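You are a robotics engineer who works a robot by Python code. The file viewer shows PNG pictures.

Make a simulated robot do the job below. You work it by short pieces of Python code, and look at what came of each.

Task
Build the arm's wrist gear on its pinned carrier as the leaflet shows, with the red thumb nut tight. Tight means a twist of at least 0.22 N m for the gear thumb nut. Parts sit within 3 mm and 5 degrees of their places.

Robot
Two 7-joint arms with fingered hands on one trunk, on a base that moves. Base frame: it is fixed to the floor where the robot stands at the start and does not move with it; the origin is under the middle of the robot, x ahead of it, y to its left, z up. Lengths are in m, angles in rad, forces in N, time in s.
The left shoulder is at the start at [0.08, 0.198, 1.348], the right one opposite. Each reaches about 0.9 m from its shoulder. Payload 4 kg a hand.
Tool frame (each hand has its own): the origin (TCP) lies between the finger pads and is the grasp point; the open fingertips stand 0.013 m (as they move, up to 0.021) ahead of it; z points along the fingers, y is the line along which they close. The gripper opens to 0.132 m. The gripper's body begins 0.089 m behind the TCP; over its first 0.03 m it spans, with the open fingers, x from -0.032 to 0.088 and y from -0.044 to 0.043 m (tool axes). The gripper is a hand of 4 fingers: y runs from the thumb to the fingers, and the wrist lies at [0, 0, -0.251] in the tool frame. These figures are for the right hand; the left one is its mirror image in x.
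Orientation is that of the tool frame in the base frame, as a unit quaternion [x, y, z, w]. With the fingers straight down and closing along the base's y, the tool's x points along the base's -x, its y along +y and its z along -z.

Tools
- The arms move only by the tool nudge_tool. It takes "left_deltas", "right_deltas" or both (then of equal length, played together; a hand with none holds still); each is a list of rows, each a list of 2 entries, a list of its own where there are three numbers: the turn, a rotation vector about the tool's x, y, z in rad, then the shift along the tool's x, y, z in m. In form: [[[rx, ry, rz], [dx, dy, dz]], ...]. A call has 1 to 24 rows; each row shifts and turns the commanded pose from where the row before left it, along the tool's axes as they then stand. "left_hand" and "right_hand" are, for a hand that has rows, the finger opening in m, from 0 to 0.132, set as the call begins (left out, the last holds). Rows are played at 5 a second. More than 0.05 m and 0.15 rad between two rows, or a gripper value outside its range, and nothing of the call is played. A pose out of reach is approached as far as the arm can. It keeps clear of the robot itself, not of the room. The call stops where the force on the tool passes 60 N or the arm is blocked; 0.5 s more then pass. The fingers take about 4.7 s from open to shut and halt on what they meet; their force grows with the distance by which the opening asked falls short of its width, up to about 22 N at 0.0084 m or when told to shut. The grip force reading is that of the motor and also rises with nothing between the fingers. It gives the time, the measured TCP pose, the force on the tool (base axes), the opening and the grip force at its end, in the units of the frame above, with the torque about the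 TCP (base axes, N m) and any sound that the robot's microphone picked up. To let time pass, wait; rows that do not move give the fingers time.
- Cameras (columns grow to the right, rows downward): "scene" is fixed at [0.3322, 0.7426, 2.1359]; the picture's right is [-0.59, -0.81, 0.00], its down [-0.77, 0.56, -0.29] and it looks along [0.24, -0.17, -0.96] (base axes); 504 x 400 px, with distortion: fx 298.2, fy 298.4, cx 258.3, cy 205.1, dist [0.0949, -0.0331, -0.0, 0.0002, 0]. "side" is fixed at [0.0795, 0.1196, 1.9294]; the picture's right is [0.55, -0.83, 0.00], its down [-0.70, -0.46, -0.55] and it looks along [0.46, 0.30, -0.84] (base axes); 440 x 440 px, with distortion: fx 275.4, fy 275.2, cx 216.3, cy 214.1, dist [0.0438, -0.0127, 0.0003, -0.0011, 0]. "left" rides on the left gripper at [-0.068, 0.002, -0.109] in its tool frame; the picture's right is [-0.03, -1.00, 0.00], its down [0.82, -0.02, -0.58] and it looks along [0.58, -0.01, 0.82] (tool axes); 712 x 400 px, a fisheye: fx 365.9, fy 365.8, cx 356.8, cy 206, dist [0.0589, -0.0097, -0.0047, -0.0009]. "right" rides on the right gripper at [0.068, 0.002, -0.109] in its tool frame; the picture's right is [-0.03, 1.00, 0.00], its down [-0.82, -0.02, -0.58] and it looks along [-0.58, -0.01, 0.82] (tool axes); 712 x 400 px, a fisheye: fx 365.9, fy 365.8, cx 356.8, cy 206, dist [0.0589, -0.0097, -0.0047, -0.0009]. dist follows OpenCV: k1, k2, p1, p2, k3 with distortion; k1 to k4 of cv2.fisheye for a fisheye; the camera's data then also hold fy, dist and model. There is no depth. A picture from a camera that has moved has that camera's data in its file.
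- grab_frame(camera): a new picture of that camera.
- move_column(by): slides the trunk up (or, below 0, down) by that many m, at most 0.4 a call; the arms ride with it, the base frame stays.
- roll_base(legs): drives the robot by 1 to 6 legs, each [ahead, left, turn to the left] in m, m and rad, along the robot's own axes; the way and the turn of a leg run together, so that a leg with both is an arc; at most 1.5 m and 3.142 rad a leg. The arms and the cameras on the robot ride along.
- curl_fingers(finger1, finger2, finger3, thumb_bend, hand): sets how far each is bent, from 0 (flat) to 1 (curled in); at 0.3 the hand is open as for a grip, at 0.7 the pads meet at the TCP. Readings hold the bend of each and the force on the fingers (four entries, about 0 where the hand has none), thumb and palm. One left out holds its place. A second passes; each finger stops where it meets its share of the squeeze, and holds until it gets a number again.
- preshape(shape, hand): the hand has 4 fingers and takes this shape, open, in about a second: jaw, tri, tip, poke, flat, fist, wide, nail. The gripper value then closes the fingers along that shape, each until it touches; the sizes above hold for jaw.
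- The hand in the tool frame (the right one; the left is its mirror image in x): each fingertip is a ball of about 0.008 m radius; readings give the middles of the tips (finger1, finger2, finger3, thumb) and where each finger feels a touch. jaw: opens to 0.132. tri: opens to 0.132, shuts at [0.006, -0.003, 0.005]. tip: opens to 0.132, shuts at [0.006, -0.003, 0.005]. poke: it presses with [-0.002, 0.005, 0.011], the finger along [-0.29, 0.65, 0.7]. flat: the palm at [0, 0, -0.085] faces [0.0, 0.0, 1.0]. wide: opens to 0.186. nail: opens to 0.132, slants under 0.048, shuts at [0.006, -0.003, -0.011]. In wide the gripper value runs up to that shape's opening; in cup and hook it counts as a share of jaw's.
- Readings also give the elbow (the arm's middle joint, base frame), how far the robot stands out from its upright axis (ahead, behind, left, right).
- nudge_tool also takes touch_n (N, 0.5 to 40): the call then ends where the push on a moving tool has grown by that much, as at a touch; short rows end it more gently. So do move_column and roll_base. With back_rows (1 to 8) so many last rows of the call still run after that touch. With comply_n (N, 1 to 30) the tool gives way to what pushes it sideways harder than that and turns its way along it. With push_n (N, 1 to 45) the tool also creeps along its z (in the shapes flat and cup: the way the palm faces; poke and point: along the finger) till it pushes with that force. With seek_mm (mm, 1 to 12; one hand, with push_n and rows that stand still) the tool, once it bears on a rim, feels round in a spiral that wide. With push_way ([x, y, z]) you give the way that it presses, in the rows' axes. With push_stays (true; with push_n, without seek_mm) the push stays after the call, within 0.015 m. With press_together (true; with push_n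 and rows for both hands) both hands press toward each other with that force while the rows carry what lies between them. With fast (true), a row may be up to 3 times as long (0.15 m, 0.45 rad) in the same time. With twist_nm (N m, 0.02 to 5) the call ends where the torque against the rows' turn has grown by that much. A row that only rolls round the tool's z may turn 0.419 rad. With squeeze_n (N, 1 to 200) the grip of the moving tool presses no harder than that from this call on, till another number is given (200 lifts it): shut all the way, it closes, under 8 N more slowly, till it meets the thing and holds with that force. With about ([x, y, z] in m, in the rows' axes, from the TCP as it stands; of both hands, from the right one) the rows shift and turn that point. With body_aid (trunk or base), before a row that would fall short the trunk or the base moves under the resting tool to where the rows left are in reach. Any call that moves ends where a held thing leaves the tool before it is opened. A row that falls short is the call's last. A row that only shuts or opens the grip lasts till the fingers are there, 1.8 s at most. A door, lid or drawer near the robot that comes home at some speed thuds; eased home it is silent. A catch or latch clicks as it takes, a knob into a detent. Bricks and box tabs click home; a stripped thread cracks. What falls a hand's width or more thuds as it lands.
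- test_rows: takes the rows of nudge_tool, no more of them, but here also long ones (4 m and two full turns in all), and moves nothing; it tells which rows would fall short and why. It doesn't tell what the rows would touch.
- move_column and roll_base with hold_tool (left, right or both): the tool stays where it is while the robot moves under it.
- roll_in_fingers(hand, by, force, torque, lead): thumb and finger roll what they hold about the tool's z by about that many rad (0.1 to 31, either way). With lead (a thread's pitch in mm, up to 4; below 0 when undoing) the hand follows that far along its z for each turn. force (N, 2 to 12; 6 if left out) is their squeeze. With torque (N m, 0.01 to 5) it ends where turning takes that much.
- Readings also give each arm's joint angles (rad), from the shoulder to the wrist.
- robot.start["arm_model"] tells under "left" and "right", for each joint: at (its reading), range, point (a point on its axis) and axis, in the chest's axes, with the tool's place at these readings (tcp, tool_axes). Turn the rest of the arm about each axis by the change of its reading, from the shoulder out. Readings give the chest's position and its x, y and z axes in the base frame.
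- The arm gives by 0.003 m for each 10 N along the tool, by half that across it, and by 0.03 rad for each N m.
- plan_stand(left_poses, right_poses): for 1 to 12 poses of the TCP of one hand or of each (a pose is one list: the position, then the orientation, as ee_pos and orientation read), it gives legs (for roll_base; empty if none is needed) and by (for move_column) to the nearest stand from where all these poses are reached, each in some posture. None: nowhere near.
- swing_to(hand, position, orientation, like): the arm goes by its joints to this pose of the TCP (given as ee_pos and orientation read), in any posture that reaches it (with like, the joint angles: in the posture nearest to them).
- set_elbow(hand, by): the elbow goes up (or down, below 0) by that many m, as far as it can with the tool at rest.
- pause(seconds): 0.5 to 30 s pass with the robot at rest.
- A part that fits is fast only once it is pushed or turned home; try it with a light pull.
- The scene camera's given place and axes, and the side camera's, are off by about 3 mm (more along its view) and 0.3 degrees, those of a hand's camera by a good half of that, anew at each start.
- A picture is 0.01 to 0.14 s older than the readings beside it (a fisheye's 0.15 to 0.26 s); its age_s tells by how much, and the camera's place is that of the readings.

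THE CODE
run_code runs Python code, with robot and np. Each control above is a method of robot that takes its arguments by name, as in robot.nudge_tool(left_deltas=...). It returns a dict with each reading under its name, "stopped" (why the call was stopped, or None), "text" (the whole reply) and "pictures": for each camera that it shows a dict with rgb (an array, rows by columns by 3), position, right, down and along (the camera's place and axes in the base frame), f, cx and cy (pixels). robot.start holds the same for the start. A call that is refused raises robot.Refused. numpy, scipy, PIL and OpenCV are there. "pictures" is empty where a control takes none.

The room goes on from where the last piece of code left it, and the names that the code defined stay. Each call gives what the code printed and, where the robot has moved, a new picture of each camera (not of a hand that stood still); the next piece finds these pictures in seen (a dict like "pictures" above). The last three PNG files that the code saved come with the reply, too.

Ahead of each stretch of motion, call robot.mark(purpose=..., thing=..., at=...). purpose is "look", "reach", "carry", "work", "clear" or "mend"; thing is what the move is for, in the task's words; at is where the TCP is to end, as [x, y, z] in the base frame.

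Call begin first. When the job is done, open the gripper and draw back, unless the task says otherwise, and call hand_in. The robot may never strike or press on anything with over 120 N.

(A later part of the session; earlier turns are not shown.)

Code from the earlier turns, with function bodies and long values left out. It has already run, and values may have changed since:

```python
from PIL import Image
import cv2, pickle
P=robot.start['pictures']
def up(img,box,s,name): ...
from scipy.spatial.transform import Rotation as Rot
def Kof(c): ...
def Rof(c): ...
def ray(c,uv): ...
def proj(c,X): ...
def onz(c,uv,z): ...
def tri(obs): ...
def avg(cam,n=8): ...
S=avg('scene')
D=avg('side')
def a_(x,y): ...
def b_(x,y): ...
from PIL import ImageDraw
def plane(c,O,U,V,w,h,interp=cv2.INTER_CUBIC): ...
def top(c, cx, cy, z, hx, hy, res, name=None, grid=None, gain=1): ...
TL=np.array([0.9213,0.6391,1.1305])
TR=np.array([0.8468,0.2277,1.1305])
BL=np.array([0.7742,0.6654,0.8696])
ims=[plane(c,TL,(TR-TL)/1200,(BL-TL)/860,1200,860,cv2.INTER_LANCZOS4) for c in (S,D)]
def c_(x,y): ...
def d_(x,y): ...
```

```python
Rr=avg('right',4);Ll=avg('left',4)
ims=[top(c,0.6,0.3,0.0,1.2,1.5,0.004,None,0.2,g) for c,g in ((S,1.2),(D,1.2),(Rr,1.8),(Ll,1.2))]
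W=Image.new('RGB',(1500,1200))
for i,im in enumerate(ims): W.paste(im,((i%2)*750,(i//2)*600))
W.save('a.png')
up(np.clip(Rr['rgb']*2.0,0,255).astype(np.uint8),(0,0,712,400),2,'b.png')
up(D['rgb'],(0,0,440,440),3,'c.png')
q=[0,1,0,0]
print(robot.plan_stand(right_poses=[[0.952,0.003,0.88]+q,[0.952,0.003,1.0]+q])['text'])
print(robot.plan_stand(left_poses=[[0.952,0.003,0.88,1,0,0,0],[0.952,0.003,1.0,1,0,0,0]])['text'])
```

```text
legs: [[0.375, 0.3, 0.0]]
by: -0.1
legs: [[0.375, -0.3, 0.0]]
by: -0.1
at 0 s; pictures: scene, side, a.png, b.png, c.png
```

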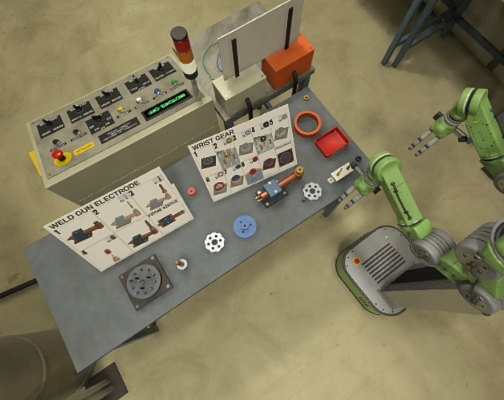

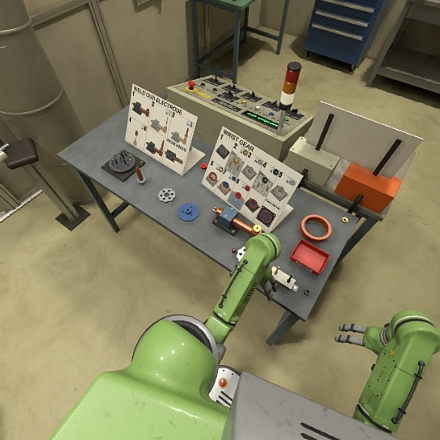

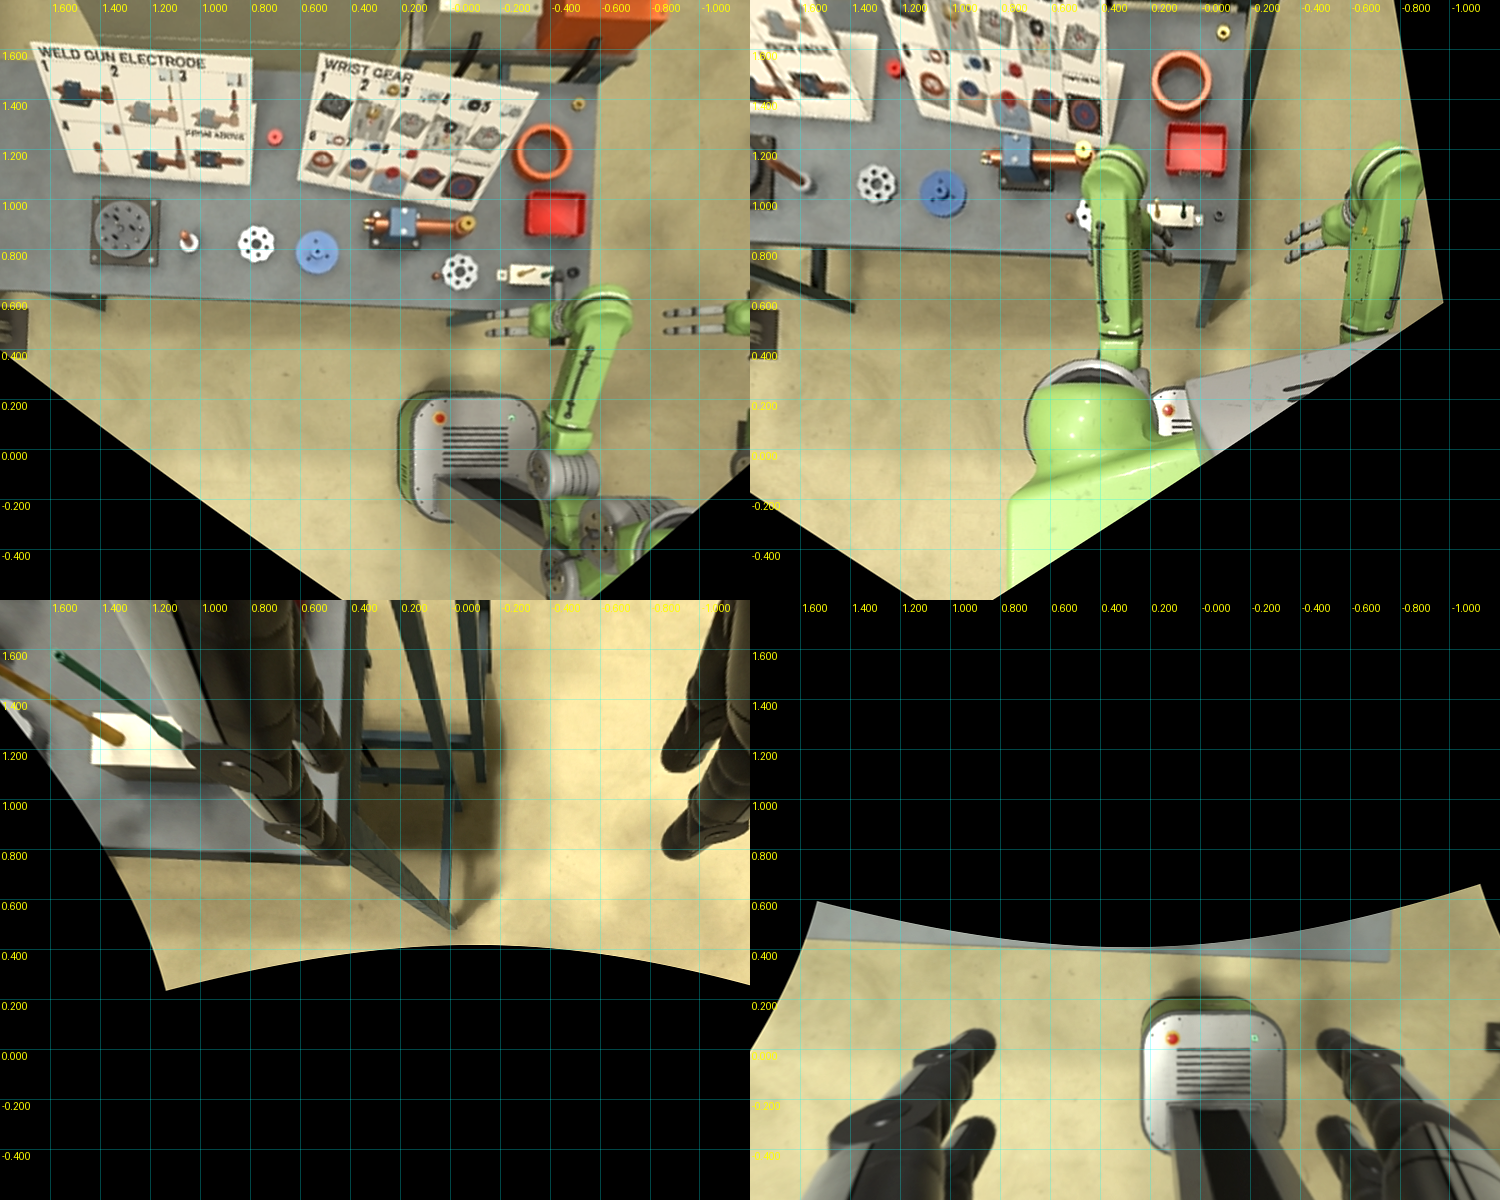

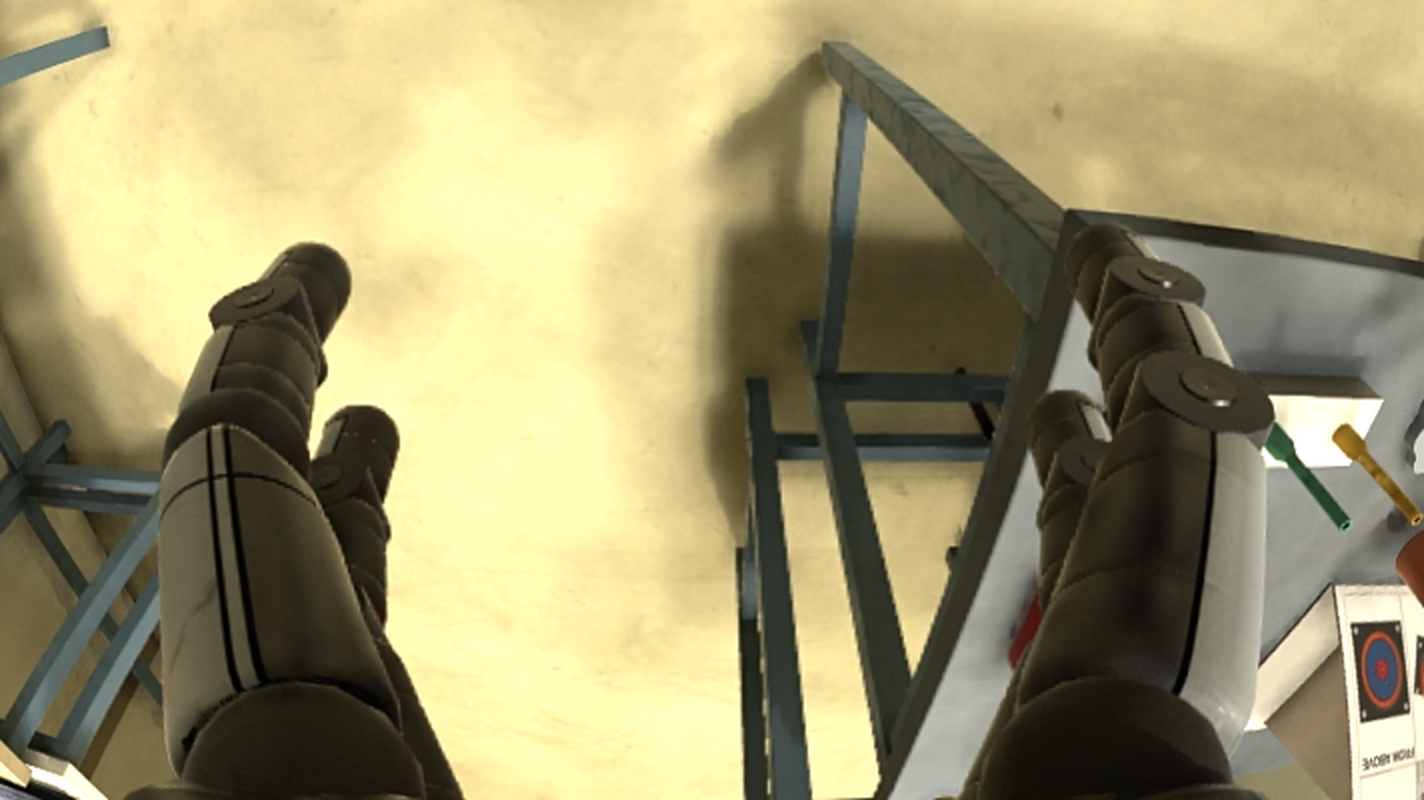

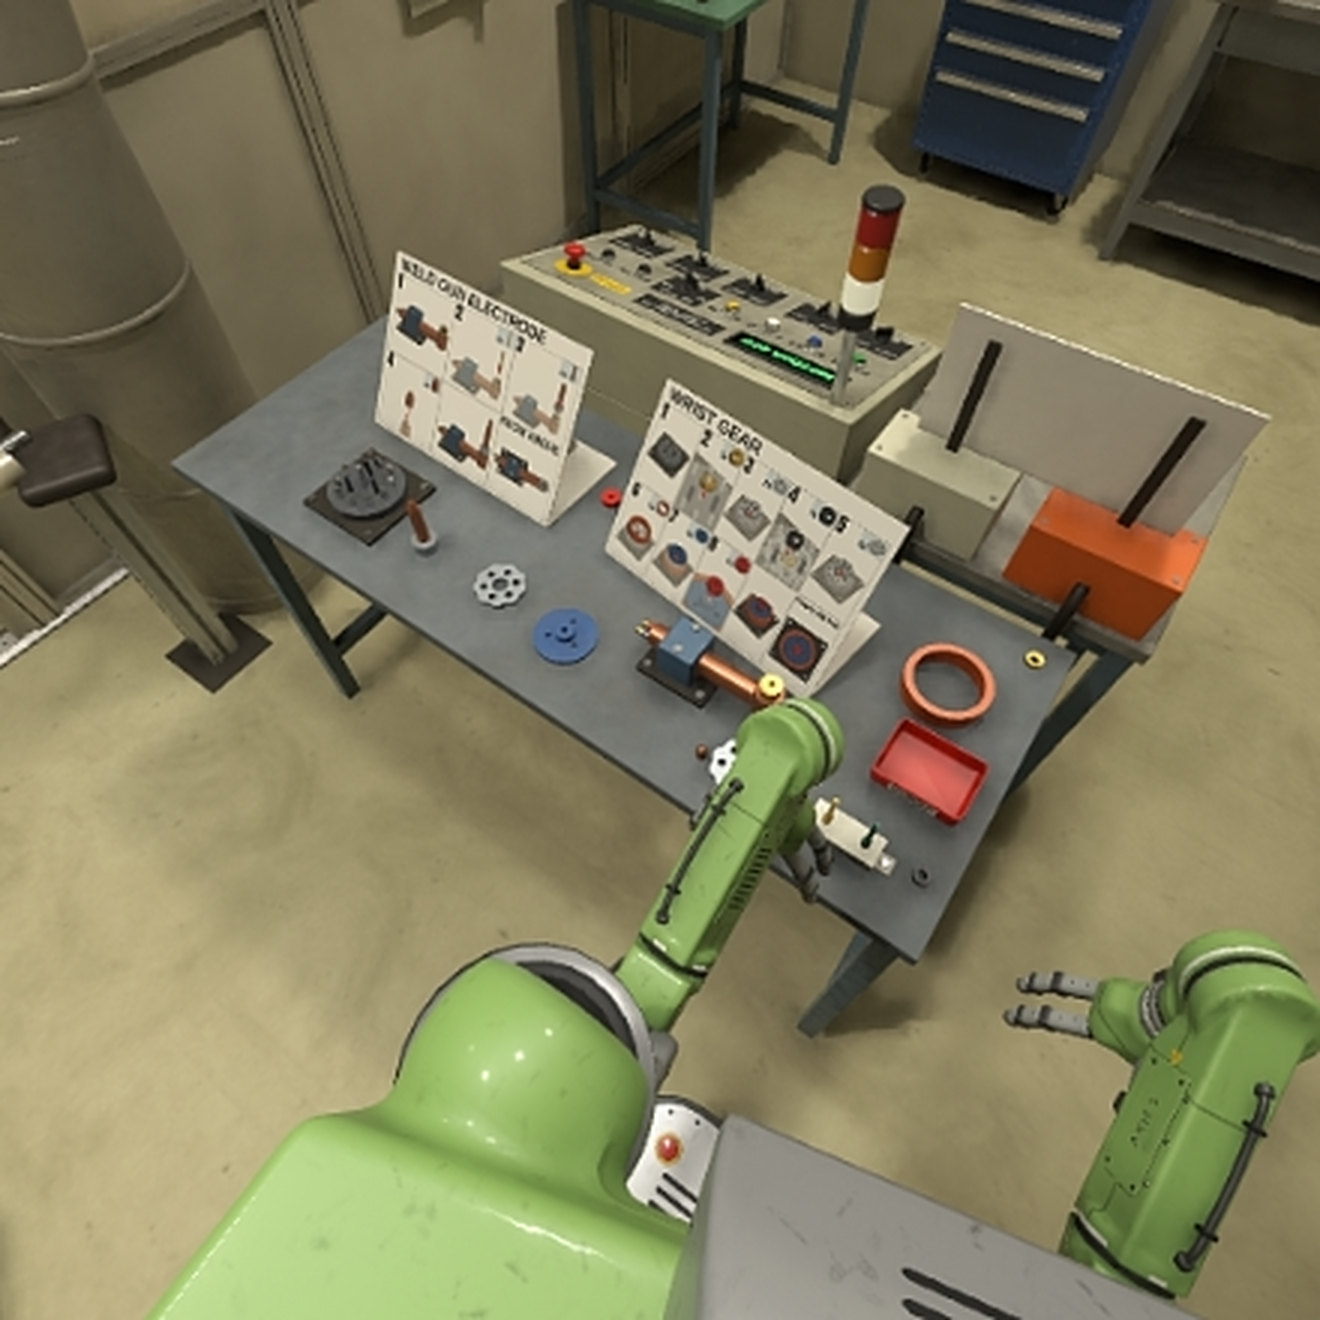

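```python
from scipy.interpolate import CubicSpline, PchipInterpolator
from scipy.spatial.transform import Slerp
print('green top',tri([(Rr,(672,262.5)),(D,b_(672,990))]))
print('yellow top',tri([(Rr,(708,259)),(D,b_(592,938))]))
print('blk',tri([(Rr,(690,199)),(D,b_(545,972))]))
ST=dict(robot.start); LOG=[]
R0=Rot.from_quat([0,1,0,0])
def Ry(yaw): return Rot.from_euler('z',yaw)*R0
def upd(r):
    for k,v in r.items():
        if k!='pictures': ST[k]=v
    LOG.append(r); return r
def pose(h): return np.array(ST[h+'_ee_pos'],float),Rot.from_quat(ST[h+'_orientation'])
def yawof(R):
    y=R.apply([0,1,0]); return np.arctan2(-y[0],y[1])
def show(h,r=None):
    p,R=pose(h)
    print('t',ST['t'],'stop',ST['stopped'],h,'p',p,'yaw %.1f'%np.degrees(yawof(R)),'z',R.apply([0,0,1]))
    print('  F',ST[h+'_ft_force'],'T',ST[h+'_ft_torque'],'w',ST[h+'_width'],'gf',ST[h+'_grip_force'],'ff',ST[h+'_finger forces'])
    print('  tips',ST[h+'_fingertips'],'bend',ST[h+'_bend']); print('  q',ST[h+'_joint angles'],'elbow',ST[h+'_elbow'],'chest',ST['chest position'])
    if r is not None:
        for l in r['text'].split('\n'):
            if not l.startswith(('left_','right_','t:','trunk','robot x','stands','chest')) or 'touch' in l: print('  |',l)
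def rows_from(p,R,poses):
    rows=[]
    for p2,R2 in poses:
        rows.append([(R.inv()*R2).as_rotvec().tolist(),R.inv().apply(np.array(p2)-p).tolist()]); p,R=np.array(p2),R2
    return rows
def path(h,wps,dyaw=None,Rend=None,n=None,step=0.035,astep=0.13):
    p,R=pose(h); pts=np.array([p]+[np.array(w,float) for w in wps])
    seg=np.linalg.norm(np.diff(pts,axis=0),axis=1)+1e-6; s=np.r_[0,np.cumsum(seg)]; L=s[-1]
    f=PchipInterpolator(s/L,pts,axis=0)
    if dyaw is None: dyaw=0. if Rend is None else (yawof(Rend)-yawof(R)+np.pi)%(2*np.pi)-np.pi
    if Rend is None: Rend=Ry(yawof(R)+dyaw)
    rest=((Rot.from_euler('z',dyaw)*R).inv()*Rend).as_rotvec()
    ang=np.hypot(dyaw,np.linalg.norm(rest))
    if n is None: n=int(max(2,np.ceil(L/step*1.15),np.ceil(ang/astep*1.1)))
    w=np.ones(n)
    if n>=5: w[0]=w[-1]=.5
    if n>=8: w[0]=w[-1]=.4; w[1]=w[-2]=.8
    u=np.cumsum(w)/w.sum()
    poses=[(f(min(x,1)),Rot.from_euler('z',dyaw*x)*R*Rot.from_rotvec(rest*x)) for x in u]
    return rows_from(p,R,poses)
def play(h,rows,grip=None,**kw):
    k=int(np.ceil(len(rows)/24)); m=int(np.ceil(len(rows)/k))
    for i in range(0,len(rows),m):
        a={h+'_deltas':rows[i:i+m]}
        if grip is not None and i==0: a[h+'_hand']=grip
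        r=upd(robot.nudge_tool(**a,**kw))
        if r['stopped']: break
    return r
robot.mark(purpose='reach',thing='black eccentric cam',at=[0.556,0.012,0.88])
r=upd(robot.preshape(shape='nail',hand='left')); print(r['text'])
```

```text
green top (array([0.5459, 0.0927, 0.946 ]), [array([-0.38,  0.97]), array([-0.19,  0.16])])
yellow top (array([0.5485, 0.1492, 0.9463]), [array([-0.57,  1.56]), array([-0.31,  0.29])])
blk (array([0.5329, 0.1674, 0.8808]), [array([-1.94,  8.16]), array([-1.43,  1.75])])
t: 0.9
left_ee_pos: [0.4159, 0.1936, 1.0118]
left_orientation: [0.001, 1.0, 0.0, -0.001]
left_ft_force: [-0.1, -0.5, -0.4]
left_ft_torque: [0.01, -0.01, 0.01]
left_width: 0.1321
left_grip_force: 0.1
left_shape: nail
left_bend: [0.3, 0.3, 0.3, 0.3]
left_finger forces: [0.0, 0.1, 0.0, 0.0, 0.0, 0.1]
left_fingertips: [[-0.0185, 0.074, 0.0047], [0.0179, 0.0743, 0.005], [0.0181, -0.074, 0.0054], [-0.0181, -0.0743, 0.0045]]
left_joint angles: [-0.012, -0.71, 1.665, 1.103, 1.855, 2.852, -2.845]
left_elbow: [0.1298, 0.1966, 1.1516]
right_ee_pos: [0.4208, -0.1835, 1.0125]
right_orientation: [0.0, 1.0, 0.0, -0.001]
right_ft_force: [0.7, -0.2, 0.1]
right_ft_torque: [-0.03, -0.02, -0.01]
right_width: 0.1321
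right_grip_force: 0.0
right_shape: jaw
right_bend: [0.3, 0.3, 0.3, 0.3]
right_finger forces: [0.0, 0.0, 0.0, 0.0, 0.0, 0.0]
right_fingertips: [[0.0184, 0.0738, 0.0052], [-0.0179, 0.0748, 0.0048], [-0.0176, -0.0742, 0.0045], [0.0182, -0.0747, 0.0054]]
right_joint angles: [-0.042, -0.681, 1.651, 1.089, 1.845, 2.862, 0.316]
right_elbow: [0.1309, -0.1943, 1.155]
trunk travel left (down, up): [-0.758, 0.082]
robot x, y, heading: [0.0003, 0.0014, -0.004]
stands out: [0.511, 0.275, 0.277, 0.275]
chest position: [0.0022, -0.0001, 1.3473]
chest axes: [[1.0, 0.0, -0.0014], [0.0, 1.0, 0.0], [0.0014, 0.0, 1.0]]
at 1 s; pictures: scene, side
```

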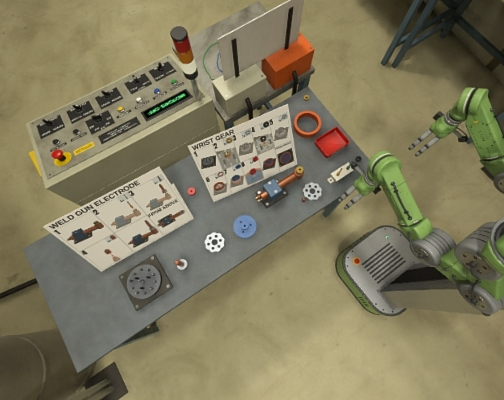

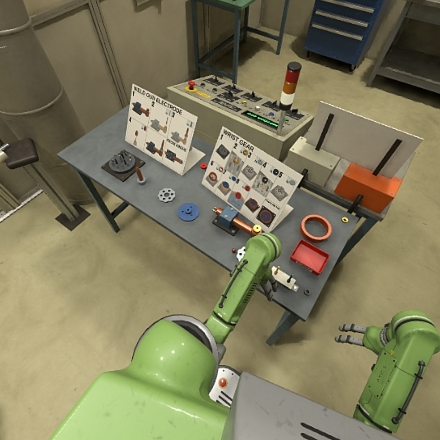

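```python
rows=path('left',[[0.49,0.07,1.005],[0.55,0.012,0.975]],dyaw=np.radians(170),n=24)
t=robot.test_rows(left_deltas=rows); print(t['text'])
```

```text
every row is in reach
left fingertips at the last pose, as now bent (base frame): [[0.519, -0.058, 0.97], [0.555, -0.064, 0.97], [0.58, 0.082, 0.971], [0.545, 0.088, 0.971]]
at 1 s; pictures: scene, side
```

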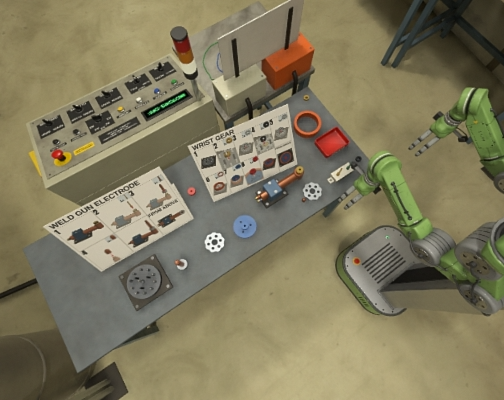

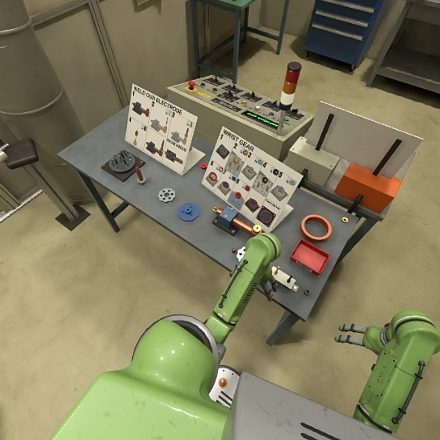

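```python
rows=path('left',[[0.49,0.07,1.005],[0.55,0.012,0.98]],dyaw=np.radians(170),n=24)
robot.mark(purpose='reach',thing='black eccentric cam',at=[0.55,0.012,0.98])
r=play('left',rows,grip=0.044); show('left',r)
L1=avg('left',6); up(L1['rgb'],(0,0,712,400),2,'a.png')
```

```text
t 6.7 stop None left p [0.5518 0.0134 0.9802] yaw 169.9 z [ 0.  0. -1.]
  F [0.8, 0.2, 0.2] T [-0.01, -0.03, 0.01] w 0.0427 gf 0.0 ff [0.0, 0.1, 0.0, 0.1, 0.0, 0.0]
  tips [[-0.018, 0.0298, -0.0106], [0.0177, 0.0303, -0.0107], [0.018, -0.0298, -0.0112], [-0.0178, -0.0302, -0.0101]] bend [0.61, 0.61, 0.61, 0.44]
  q [-0.375, 0.243, 0.916, 0.815, 2.082, 2.594, 0.712] elbow [0.2743, 0.1191, 1.1496] chest [0.0037, -0.0007, 1.3441]
  | left joints allow a turn about the tool's z of: [4.014, -2.443]
at 7 s; pictures: scene, left, side, a.png
```

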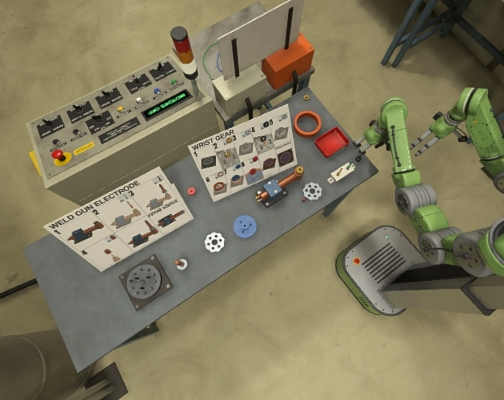

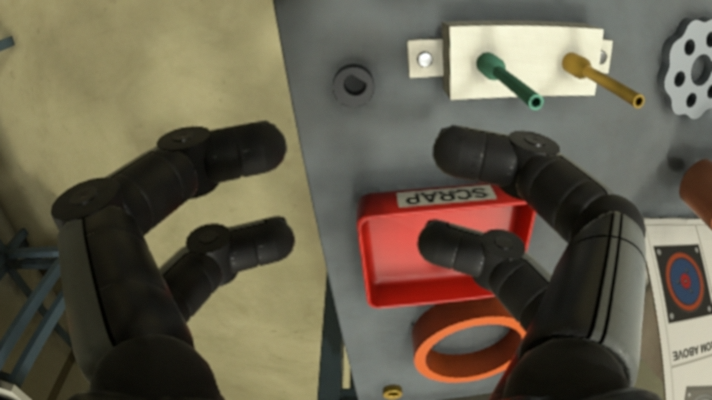

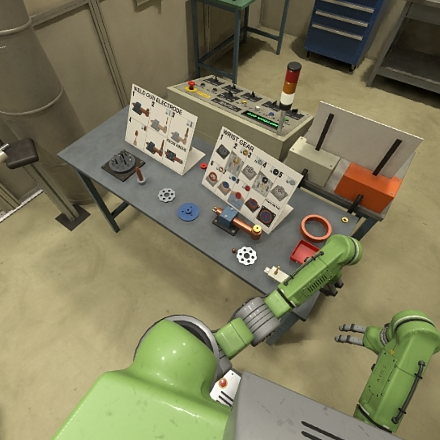

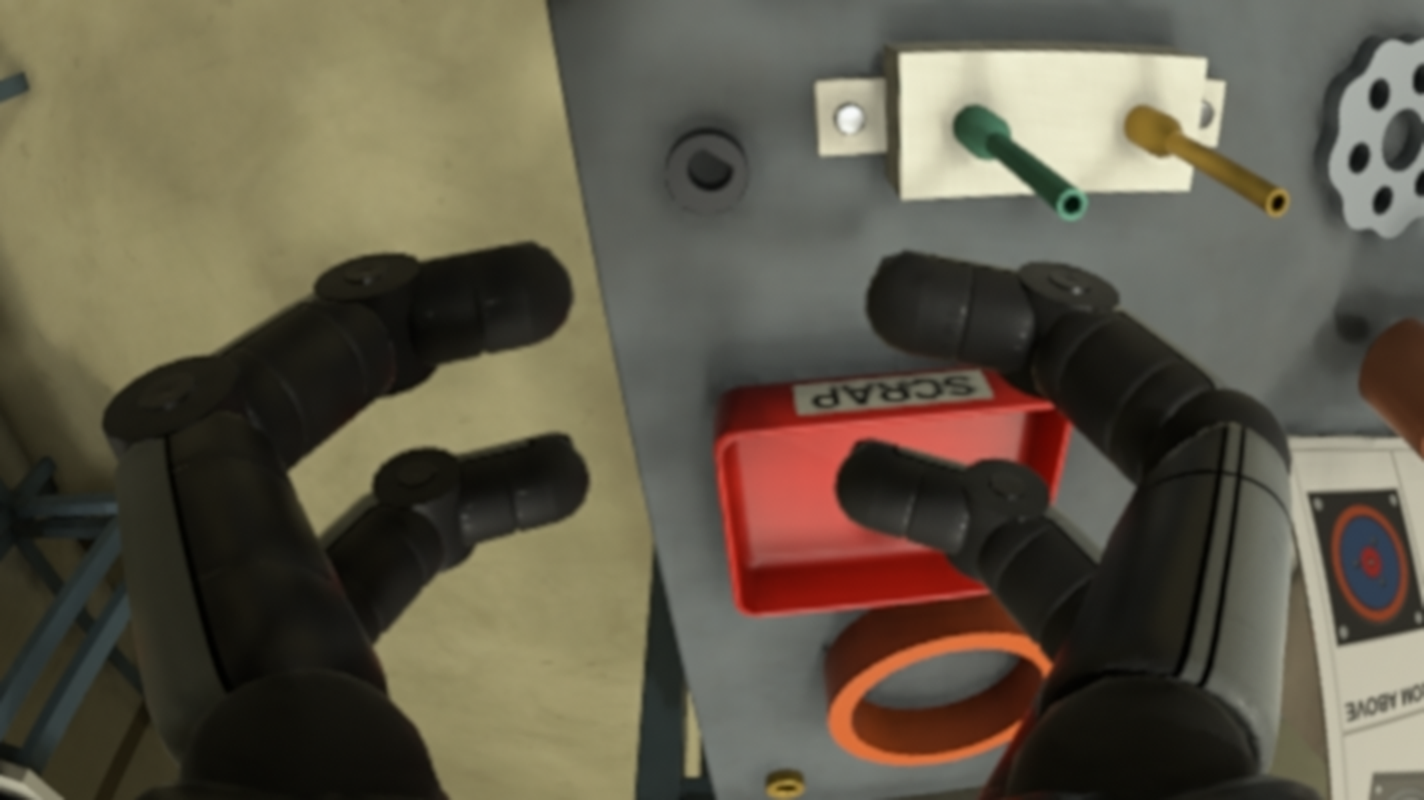

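```python
L1=avg('left',16)
print(tri([(L1,(353.2,85.5)),(S,a_(1130,471)),(D,b_(763,1090))]))
print('bolt',tri([(L1,(424.5,58.5)),(D,b_(691,1066))]))
print('green',tri([(L1,(535.2,101.5)),(Rr,(672,262.5))]))
print('yellow',tri([(L1,(638.2,100.5)),(Rr,(708,259))]))
print('brass',tri([(L1,(392.3,393)),(S,a_(818,104)),(D,b_(989,657))]))
up(np.clip(L1['rgb']*2.2,0,255).astype(np.uint8),(323,55,383,115),15,'a.png')
top(L1,0.556,0.012,0.876,0.025,0.025,0.00005,'b.png',0.005,2.2)
print(LOG[-1]['text'])
```

```text
(array([0.5537, 0.0108, 0.8679]), [array([3.59, 8.94]), array([0.44, 1.06]), array([0.52, 0.52])])
bolt (array([0.5372, 0.0563, 0.8752]), [array([4.52, 4.02]), array([0.24, 0.95])])
green (array([0.5407, 0.0895, 0.9482]), [array([-1.86,  3.05]), array([ 1.21, -1.27])])
yellow (array([0.5428, 0.1457, 0.9486]), [array([-2.38,  2.62]), array([ 1.44, -1.02])])
brass (array([ 0.9581, -0.0007,  0.8651]), [array([0.69, 1.8 ]), array([-0.54,  0.75]), array([0.86, 0.5 ])])
t: 6.7
left_ee_pos: [0.5518, 0.0134, 0.9802]
left_orientation: [0.996, -0.088, 0.0, 0.0]
left_ft_force: [0.8, 0.2, 0.2]
left_ft_torque: [-0.01, -0.03, 0.01]
left_width: 0.0427
left_grip_force: 0.0
left_shape: nail
left_bend: [0.61, 0.61, 0.61, 0.44]
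left_finger forces: [0.0, 0.1, 0.0, 0.1, 0.0, 0.0]
left_fingertips: [[-0.018, 0.0298, -0.0106], [0.0177, 0.0303, -0.0107], [0.018, -0.0298, -0.0112], [-0.0178, -0.0302, -0.0101]]
left_joint angles: [-0.375, 0.243, 0.916, 0.815, 2.082, 2.594, 0.712]
left_elbow: [0.2743, 0.1191, 1.1496]
right_ee_pos: [0.4213, -0.1835, 1.0118]
right_orientation: [0.0, 1.0, 0.0, -0.001]
right_ft_force: [1.1, 0.1, 0.1]
right_ft_torque: [0.01, -0.02, -0.02]
right_width: 0.1321
right_grip_force: 0.1
right_shape: jaw
right_bend: [0.3, 0.3, 0.3, 0.3]
right_finger forces: [0.1, 0.0, 0.0, 0.0, 0.0, 0.0]
right_fingertips: [[0.0184, 0.0738, 0.0052], [-0.0179, 0.0748, 0.0048], [-0.0176, -0.0742, 0.0045], [0.0182, -0.0747, 0.0054]]
right_joint angles: [-0.044, -0.688, 1.672, 1.079, 1.838, 2.869, 0.311]
right_elbow: [0.1328, -0.1962, 1.1513]
left joints allow a turn about the tool's z of: [4.014, -2.443]
trunk travel left (down, up): [-0.758, 0.082]
robot x, y, heading: [0.0003, 0.0014, -0.004]
stands out: [0.611, 0.275, 0.285, 0.275]
chest position: [0.0037, -0.0007, 1.3441]
chest axes: [[1.0, 0.0, -0.0021], [0.0, 1.0, 0.0005], [0.0021, -0.0005, 1.0]]
at 7 s; pictures: a.png, b.png
```

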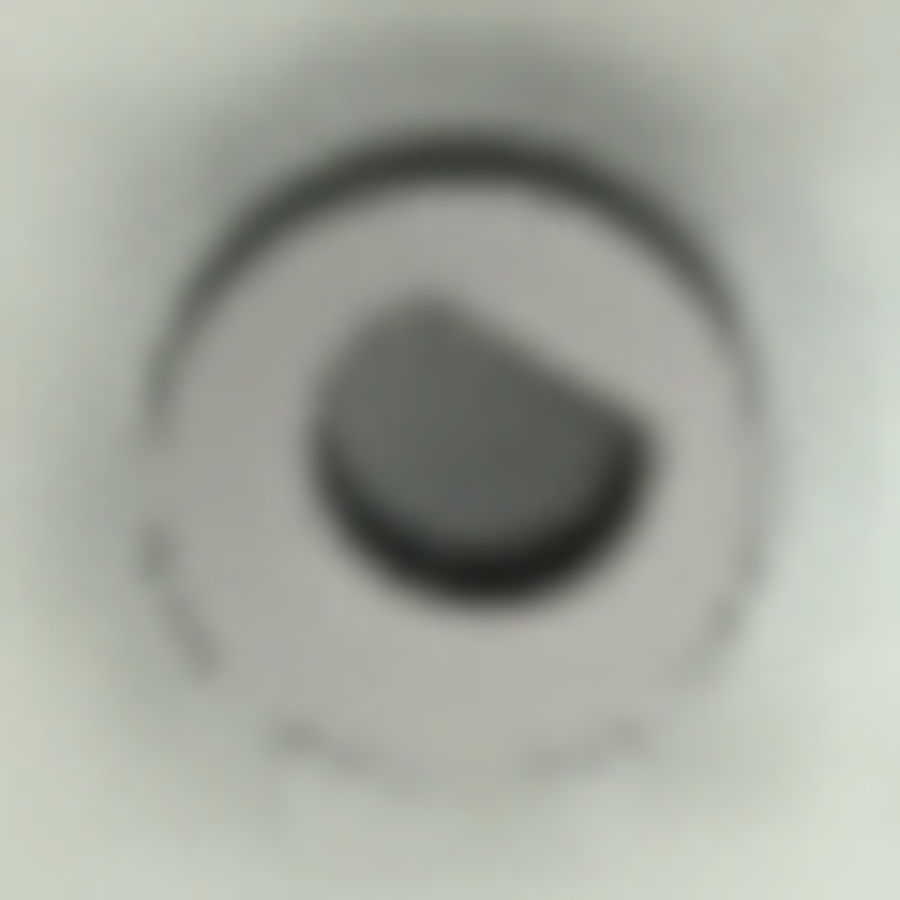

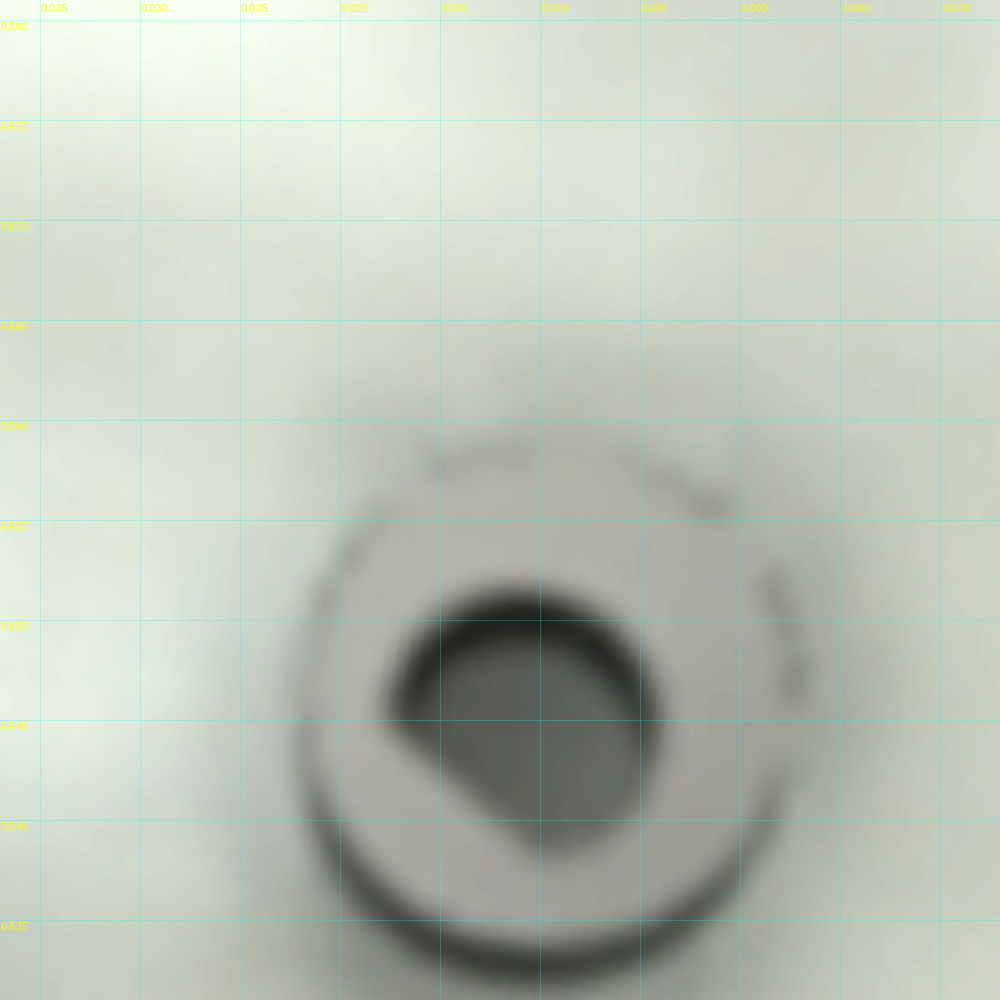

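```python
S=avg('scene',24);D=avg('side',24)
def enh(img,lo,hi): return np.clip((img.astype(float)-lo)/(hi-lo)*255,0,255).astype(np.uint8)
def view(c,X,size,n=900,lo=0,hi=255,upv=(0,0,1)):
    # virtual pinhole view centred on X, 'size' m wide at X
    X=np.array(X,float);d=X-np.array(c['position']);d/=np.linalg.norm(d)
    u=np.cross(d,upv);u/=np.linalg.norm(u);v=np.cross(d,u)
    im=plane(c,X-u*size/2-v*size/2,u*size/n,v*size/n,n,n,cv2.INTER_LANCZOS4)
    def to(Y):
        Y=np.array(Y,float).reshape(-1,3);p=np.array(c['position']);k=((X-p)@d)/((Y-p)@d);Z=p+(Y-p)*k[:,None]-X
        return np.c_[Z@u,Z@v]*n/size+n/2
    def back(x,y): return proj(c,X+u*(x-n/2)*size/n+v*(y-n/2)*size/n)[0]
    return Image.fromarray(enh(im,lo,hi)),to,back
v1=view(S,[0.655,1.077,0.895],0.16,1000,20,190);v1[0].save('a.png')
v2=view(D,[0.655,1.077,0.895],0.16,1000,10,150);v2[0].save('b.png')
top(L1,0.555,0.275,0.872,0.06,0.06,0.00012,'c.png',0.01,1.3)
```

```text
at 7 s; pictures: a.png, b.png, c.png
```

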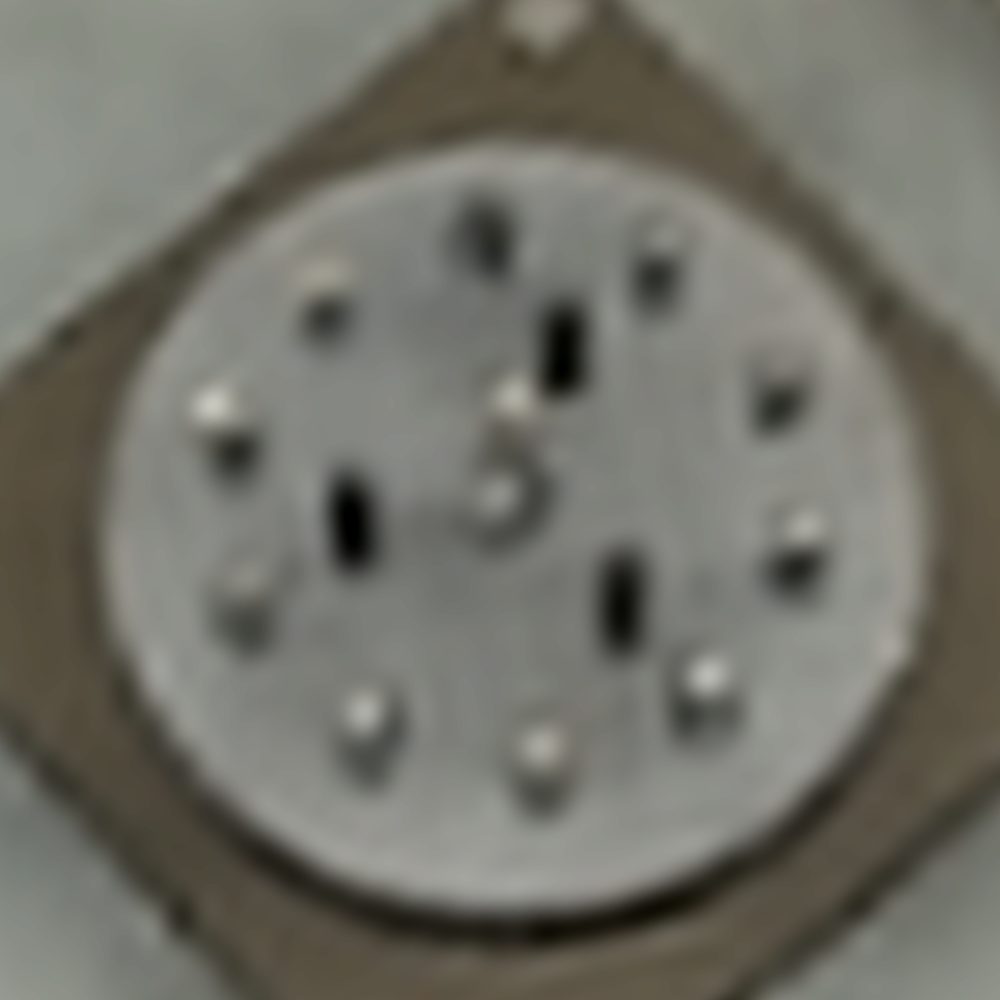

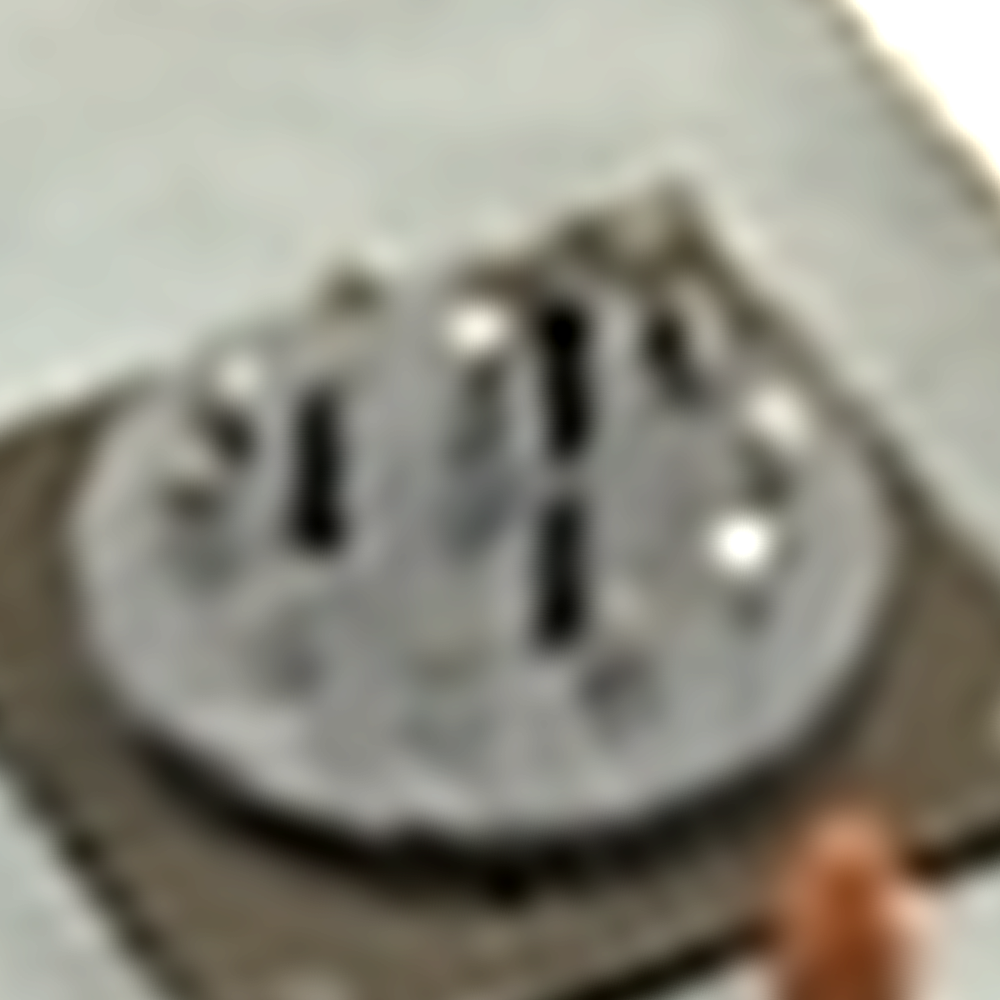

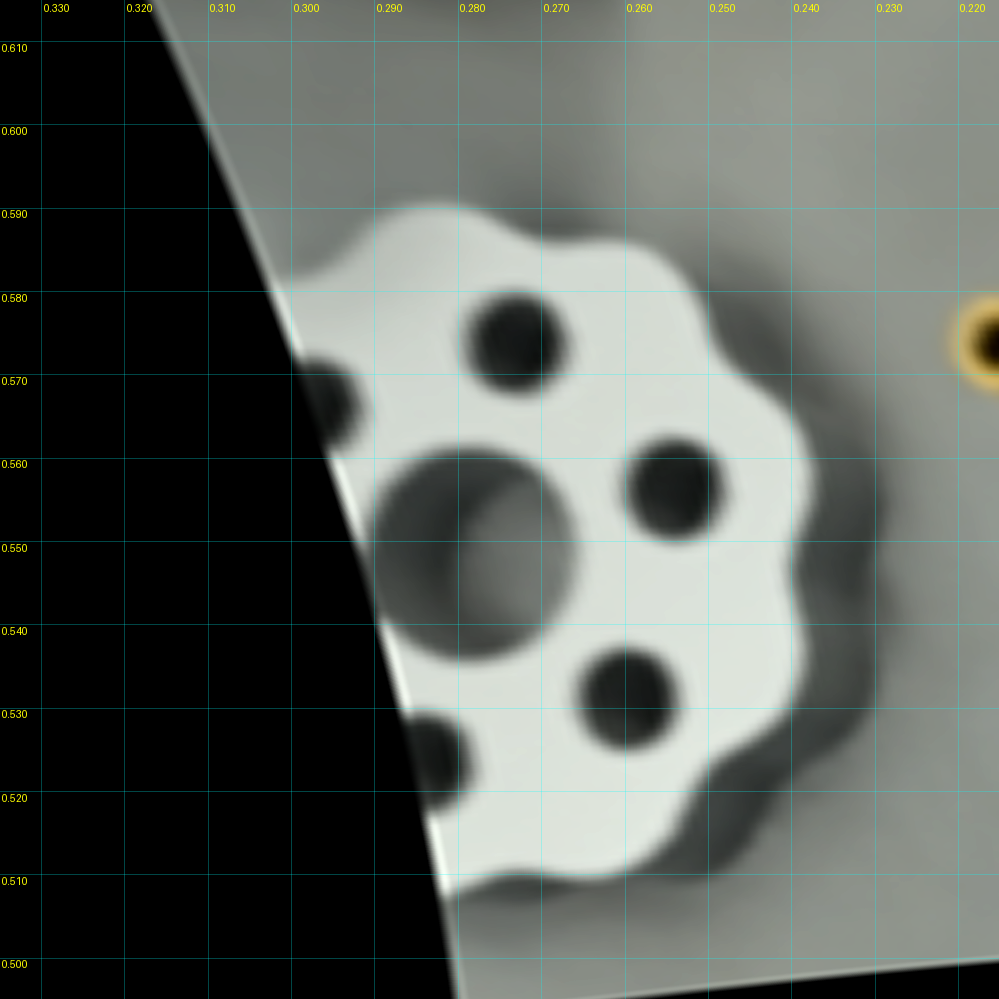

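```python
def intool(c,h,pR=None):
    p,R=pose(h) if pR is None else pR
    d=dict(c); d['position']=R.inv().apply(np.array(c['position'])-p)
    for k in('right','down','along'): d[k]=R.inv().apply(c[k])
    return d
Lt=intool(L1,'left'); print({k:v for k,v in Lt.items() if k!='rgb'})
def onx(c,uv,x):
    d=ray(c,uv)[0];p=np.array(c['position']);return p+d*(x-p[0])/d[0]
for n,uv in [('L knuckle',(183,138.5)),('R knuckle',(534,143)),('L mid',(84,199))]:
    print(n,onx(Lt,uv,-0.027))
for n,uv in [('L far knuckle',(208,237)),('R far knuckle',(503,243.5))]:
    print(n,onx(Lt,uv,0.009))
im=Image.fromarray(enh(L1['rgb'],0,110)).crop((130,100,580,300)).resize((1350,600),Image.LANCZOS);d=ImageDraw.Draw(im)
def sil(c,X,r,n=60):
    X=np.array(X);a=X-c['position'];L=np.linalg.norm(a);a/=L;u=np.cross(a,[0,1,0]);u/=np.linalg.norm(u);v=np.cross(a,u)
    t=np.linspace(0,2*np.pi,n);rr=r*L/np.sqrt(L*L-r*r)
    return proj(c,X+rr*(np.cos(t)[:,None]*u+np.sin(t)[:,None]*v))
for X in ST['left_fingertips']:
    d.line([tuple((q+.5-[130,100])*3) for q in sil(Lt,X,0.008)],fill=(255,0,0))
im.save('a.png')
L0t=intool(Ll,'left',(np.array(robot.start['left_ee_pos']),Rot.from_quat(robot.start['left_orientation'])))
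for n,uv in [('jaw L knuckle',(129,136)),('jaw L mid',(102,195))]: print(n,onx(L0t,uv,-0.027))
up(enh(Rr['rgb'],0,80),(60,100,260,300),5,'b.png')
```

```text
{'position': array([-0.0696,  0.0042, -0.1105]), 'right': array([-0.0263, -0.9997, -0.0002]), 'down': array([ 0.8158, -0.0214, -0.5779]), 'along': array([ 0.5776, -0.0154,  0.8161]), 'f': 365.9, 'cx': 356.8, 'cy': 206.0, 'fy': 365.8, 'dist': array([ 0.0589, -0.0097, -0.0047, -0.0009]), 'model': 'fisheye', 'age_s': 0.181, 't': None}
L knuckle [-0.027   0.054  -0.0179]
R knuckle [-0.027  -0.0511 -0.015 ]
L mid [-0.027   0.068  -0.0498]
L far knuckle [ 0.009   0.0529 -0.0196]
R far knuckle [ 0.009  -0.0483 -0.0199]
jaw L knuckle [-0.027   0.0711 -0.0188]
jaw L mid [-0.027   0.06   -0.0507]
at 7 s; pictures: a.png, b.png
```

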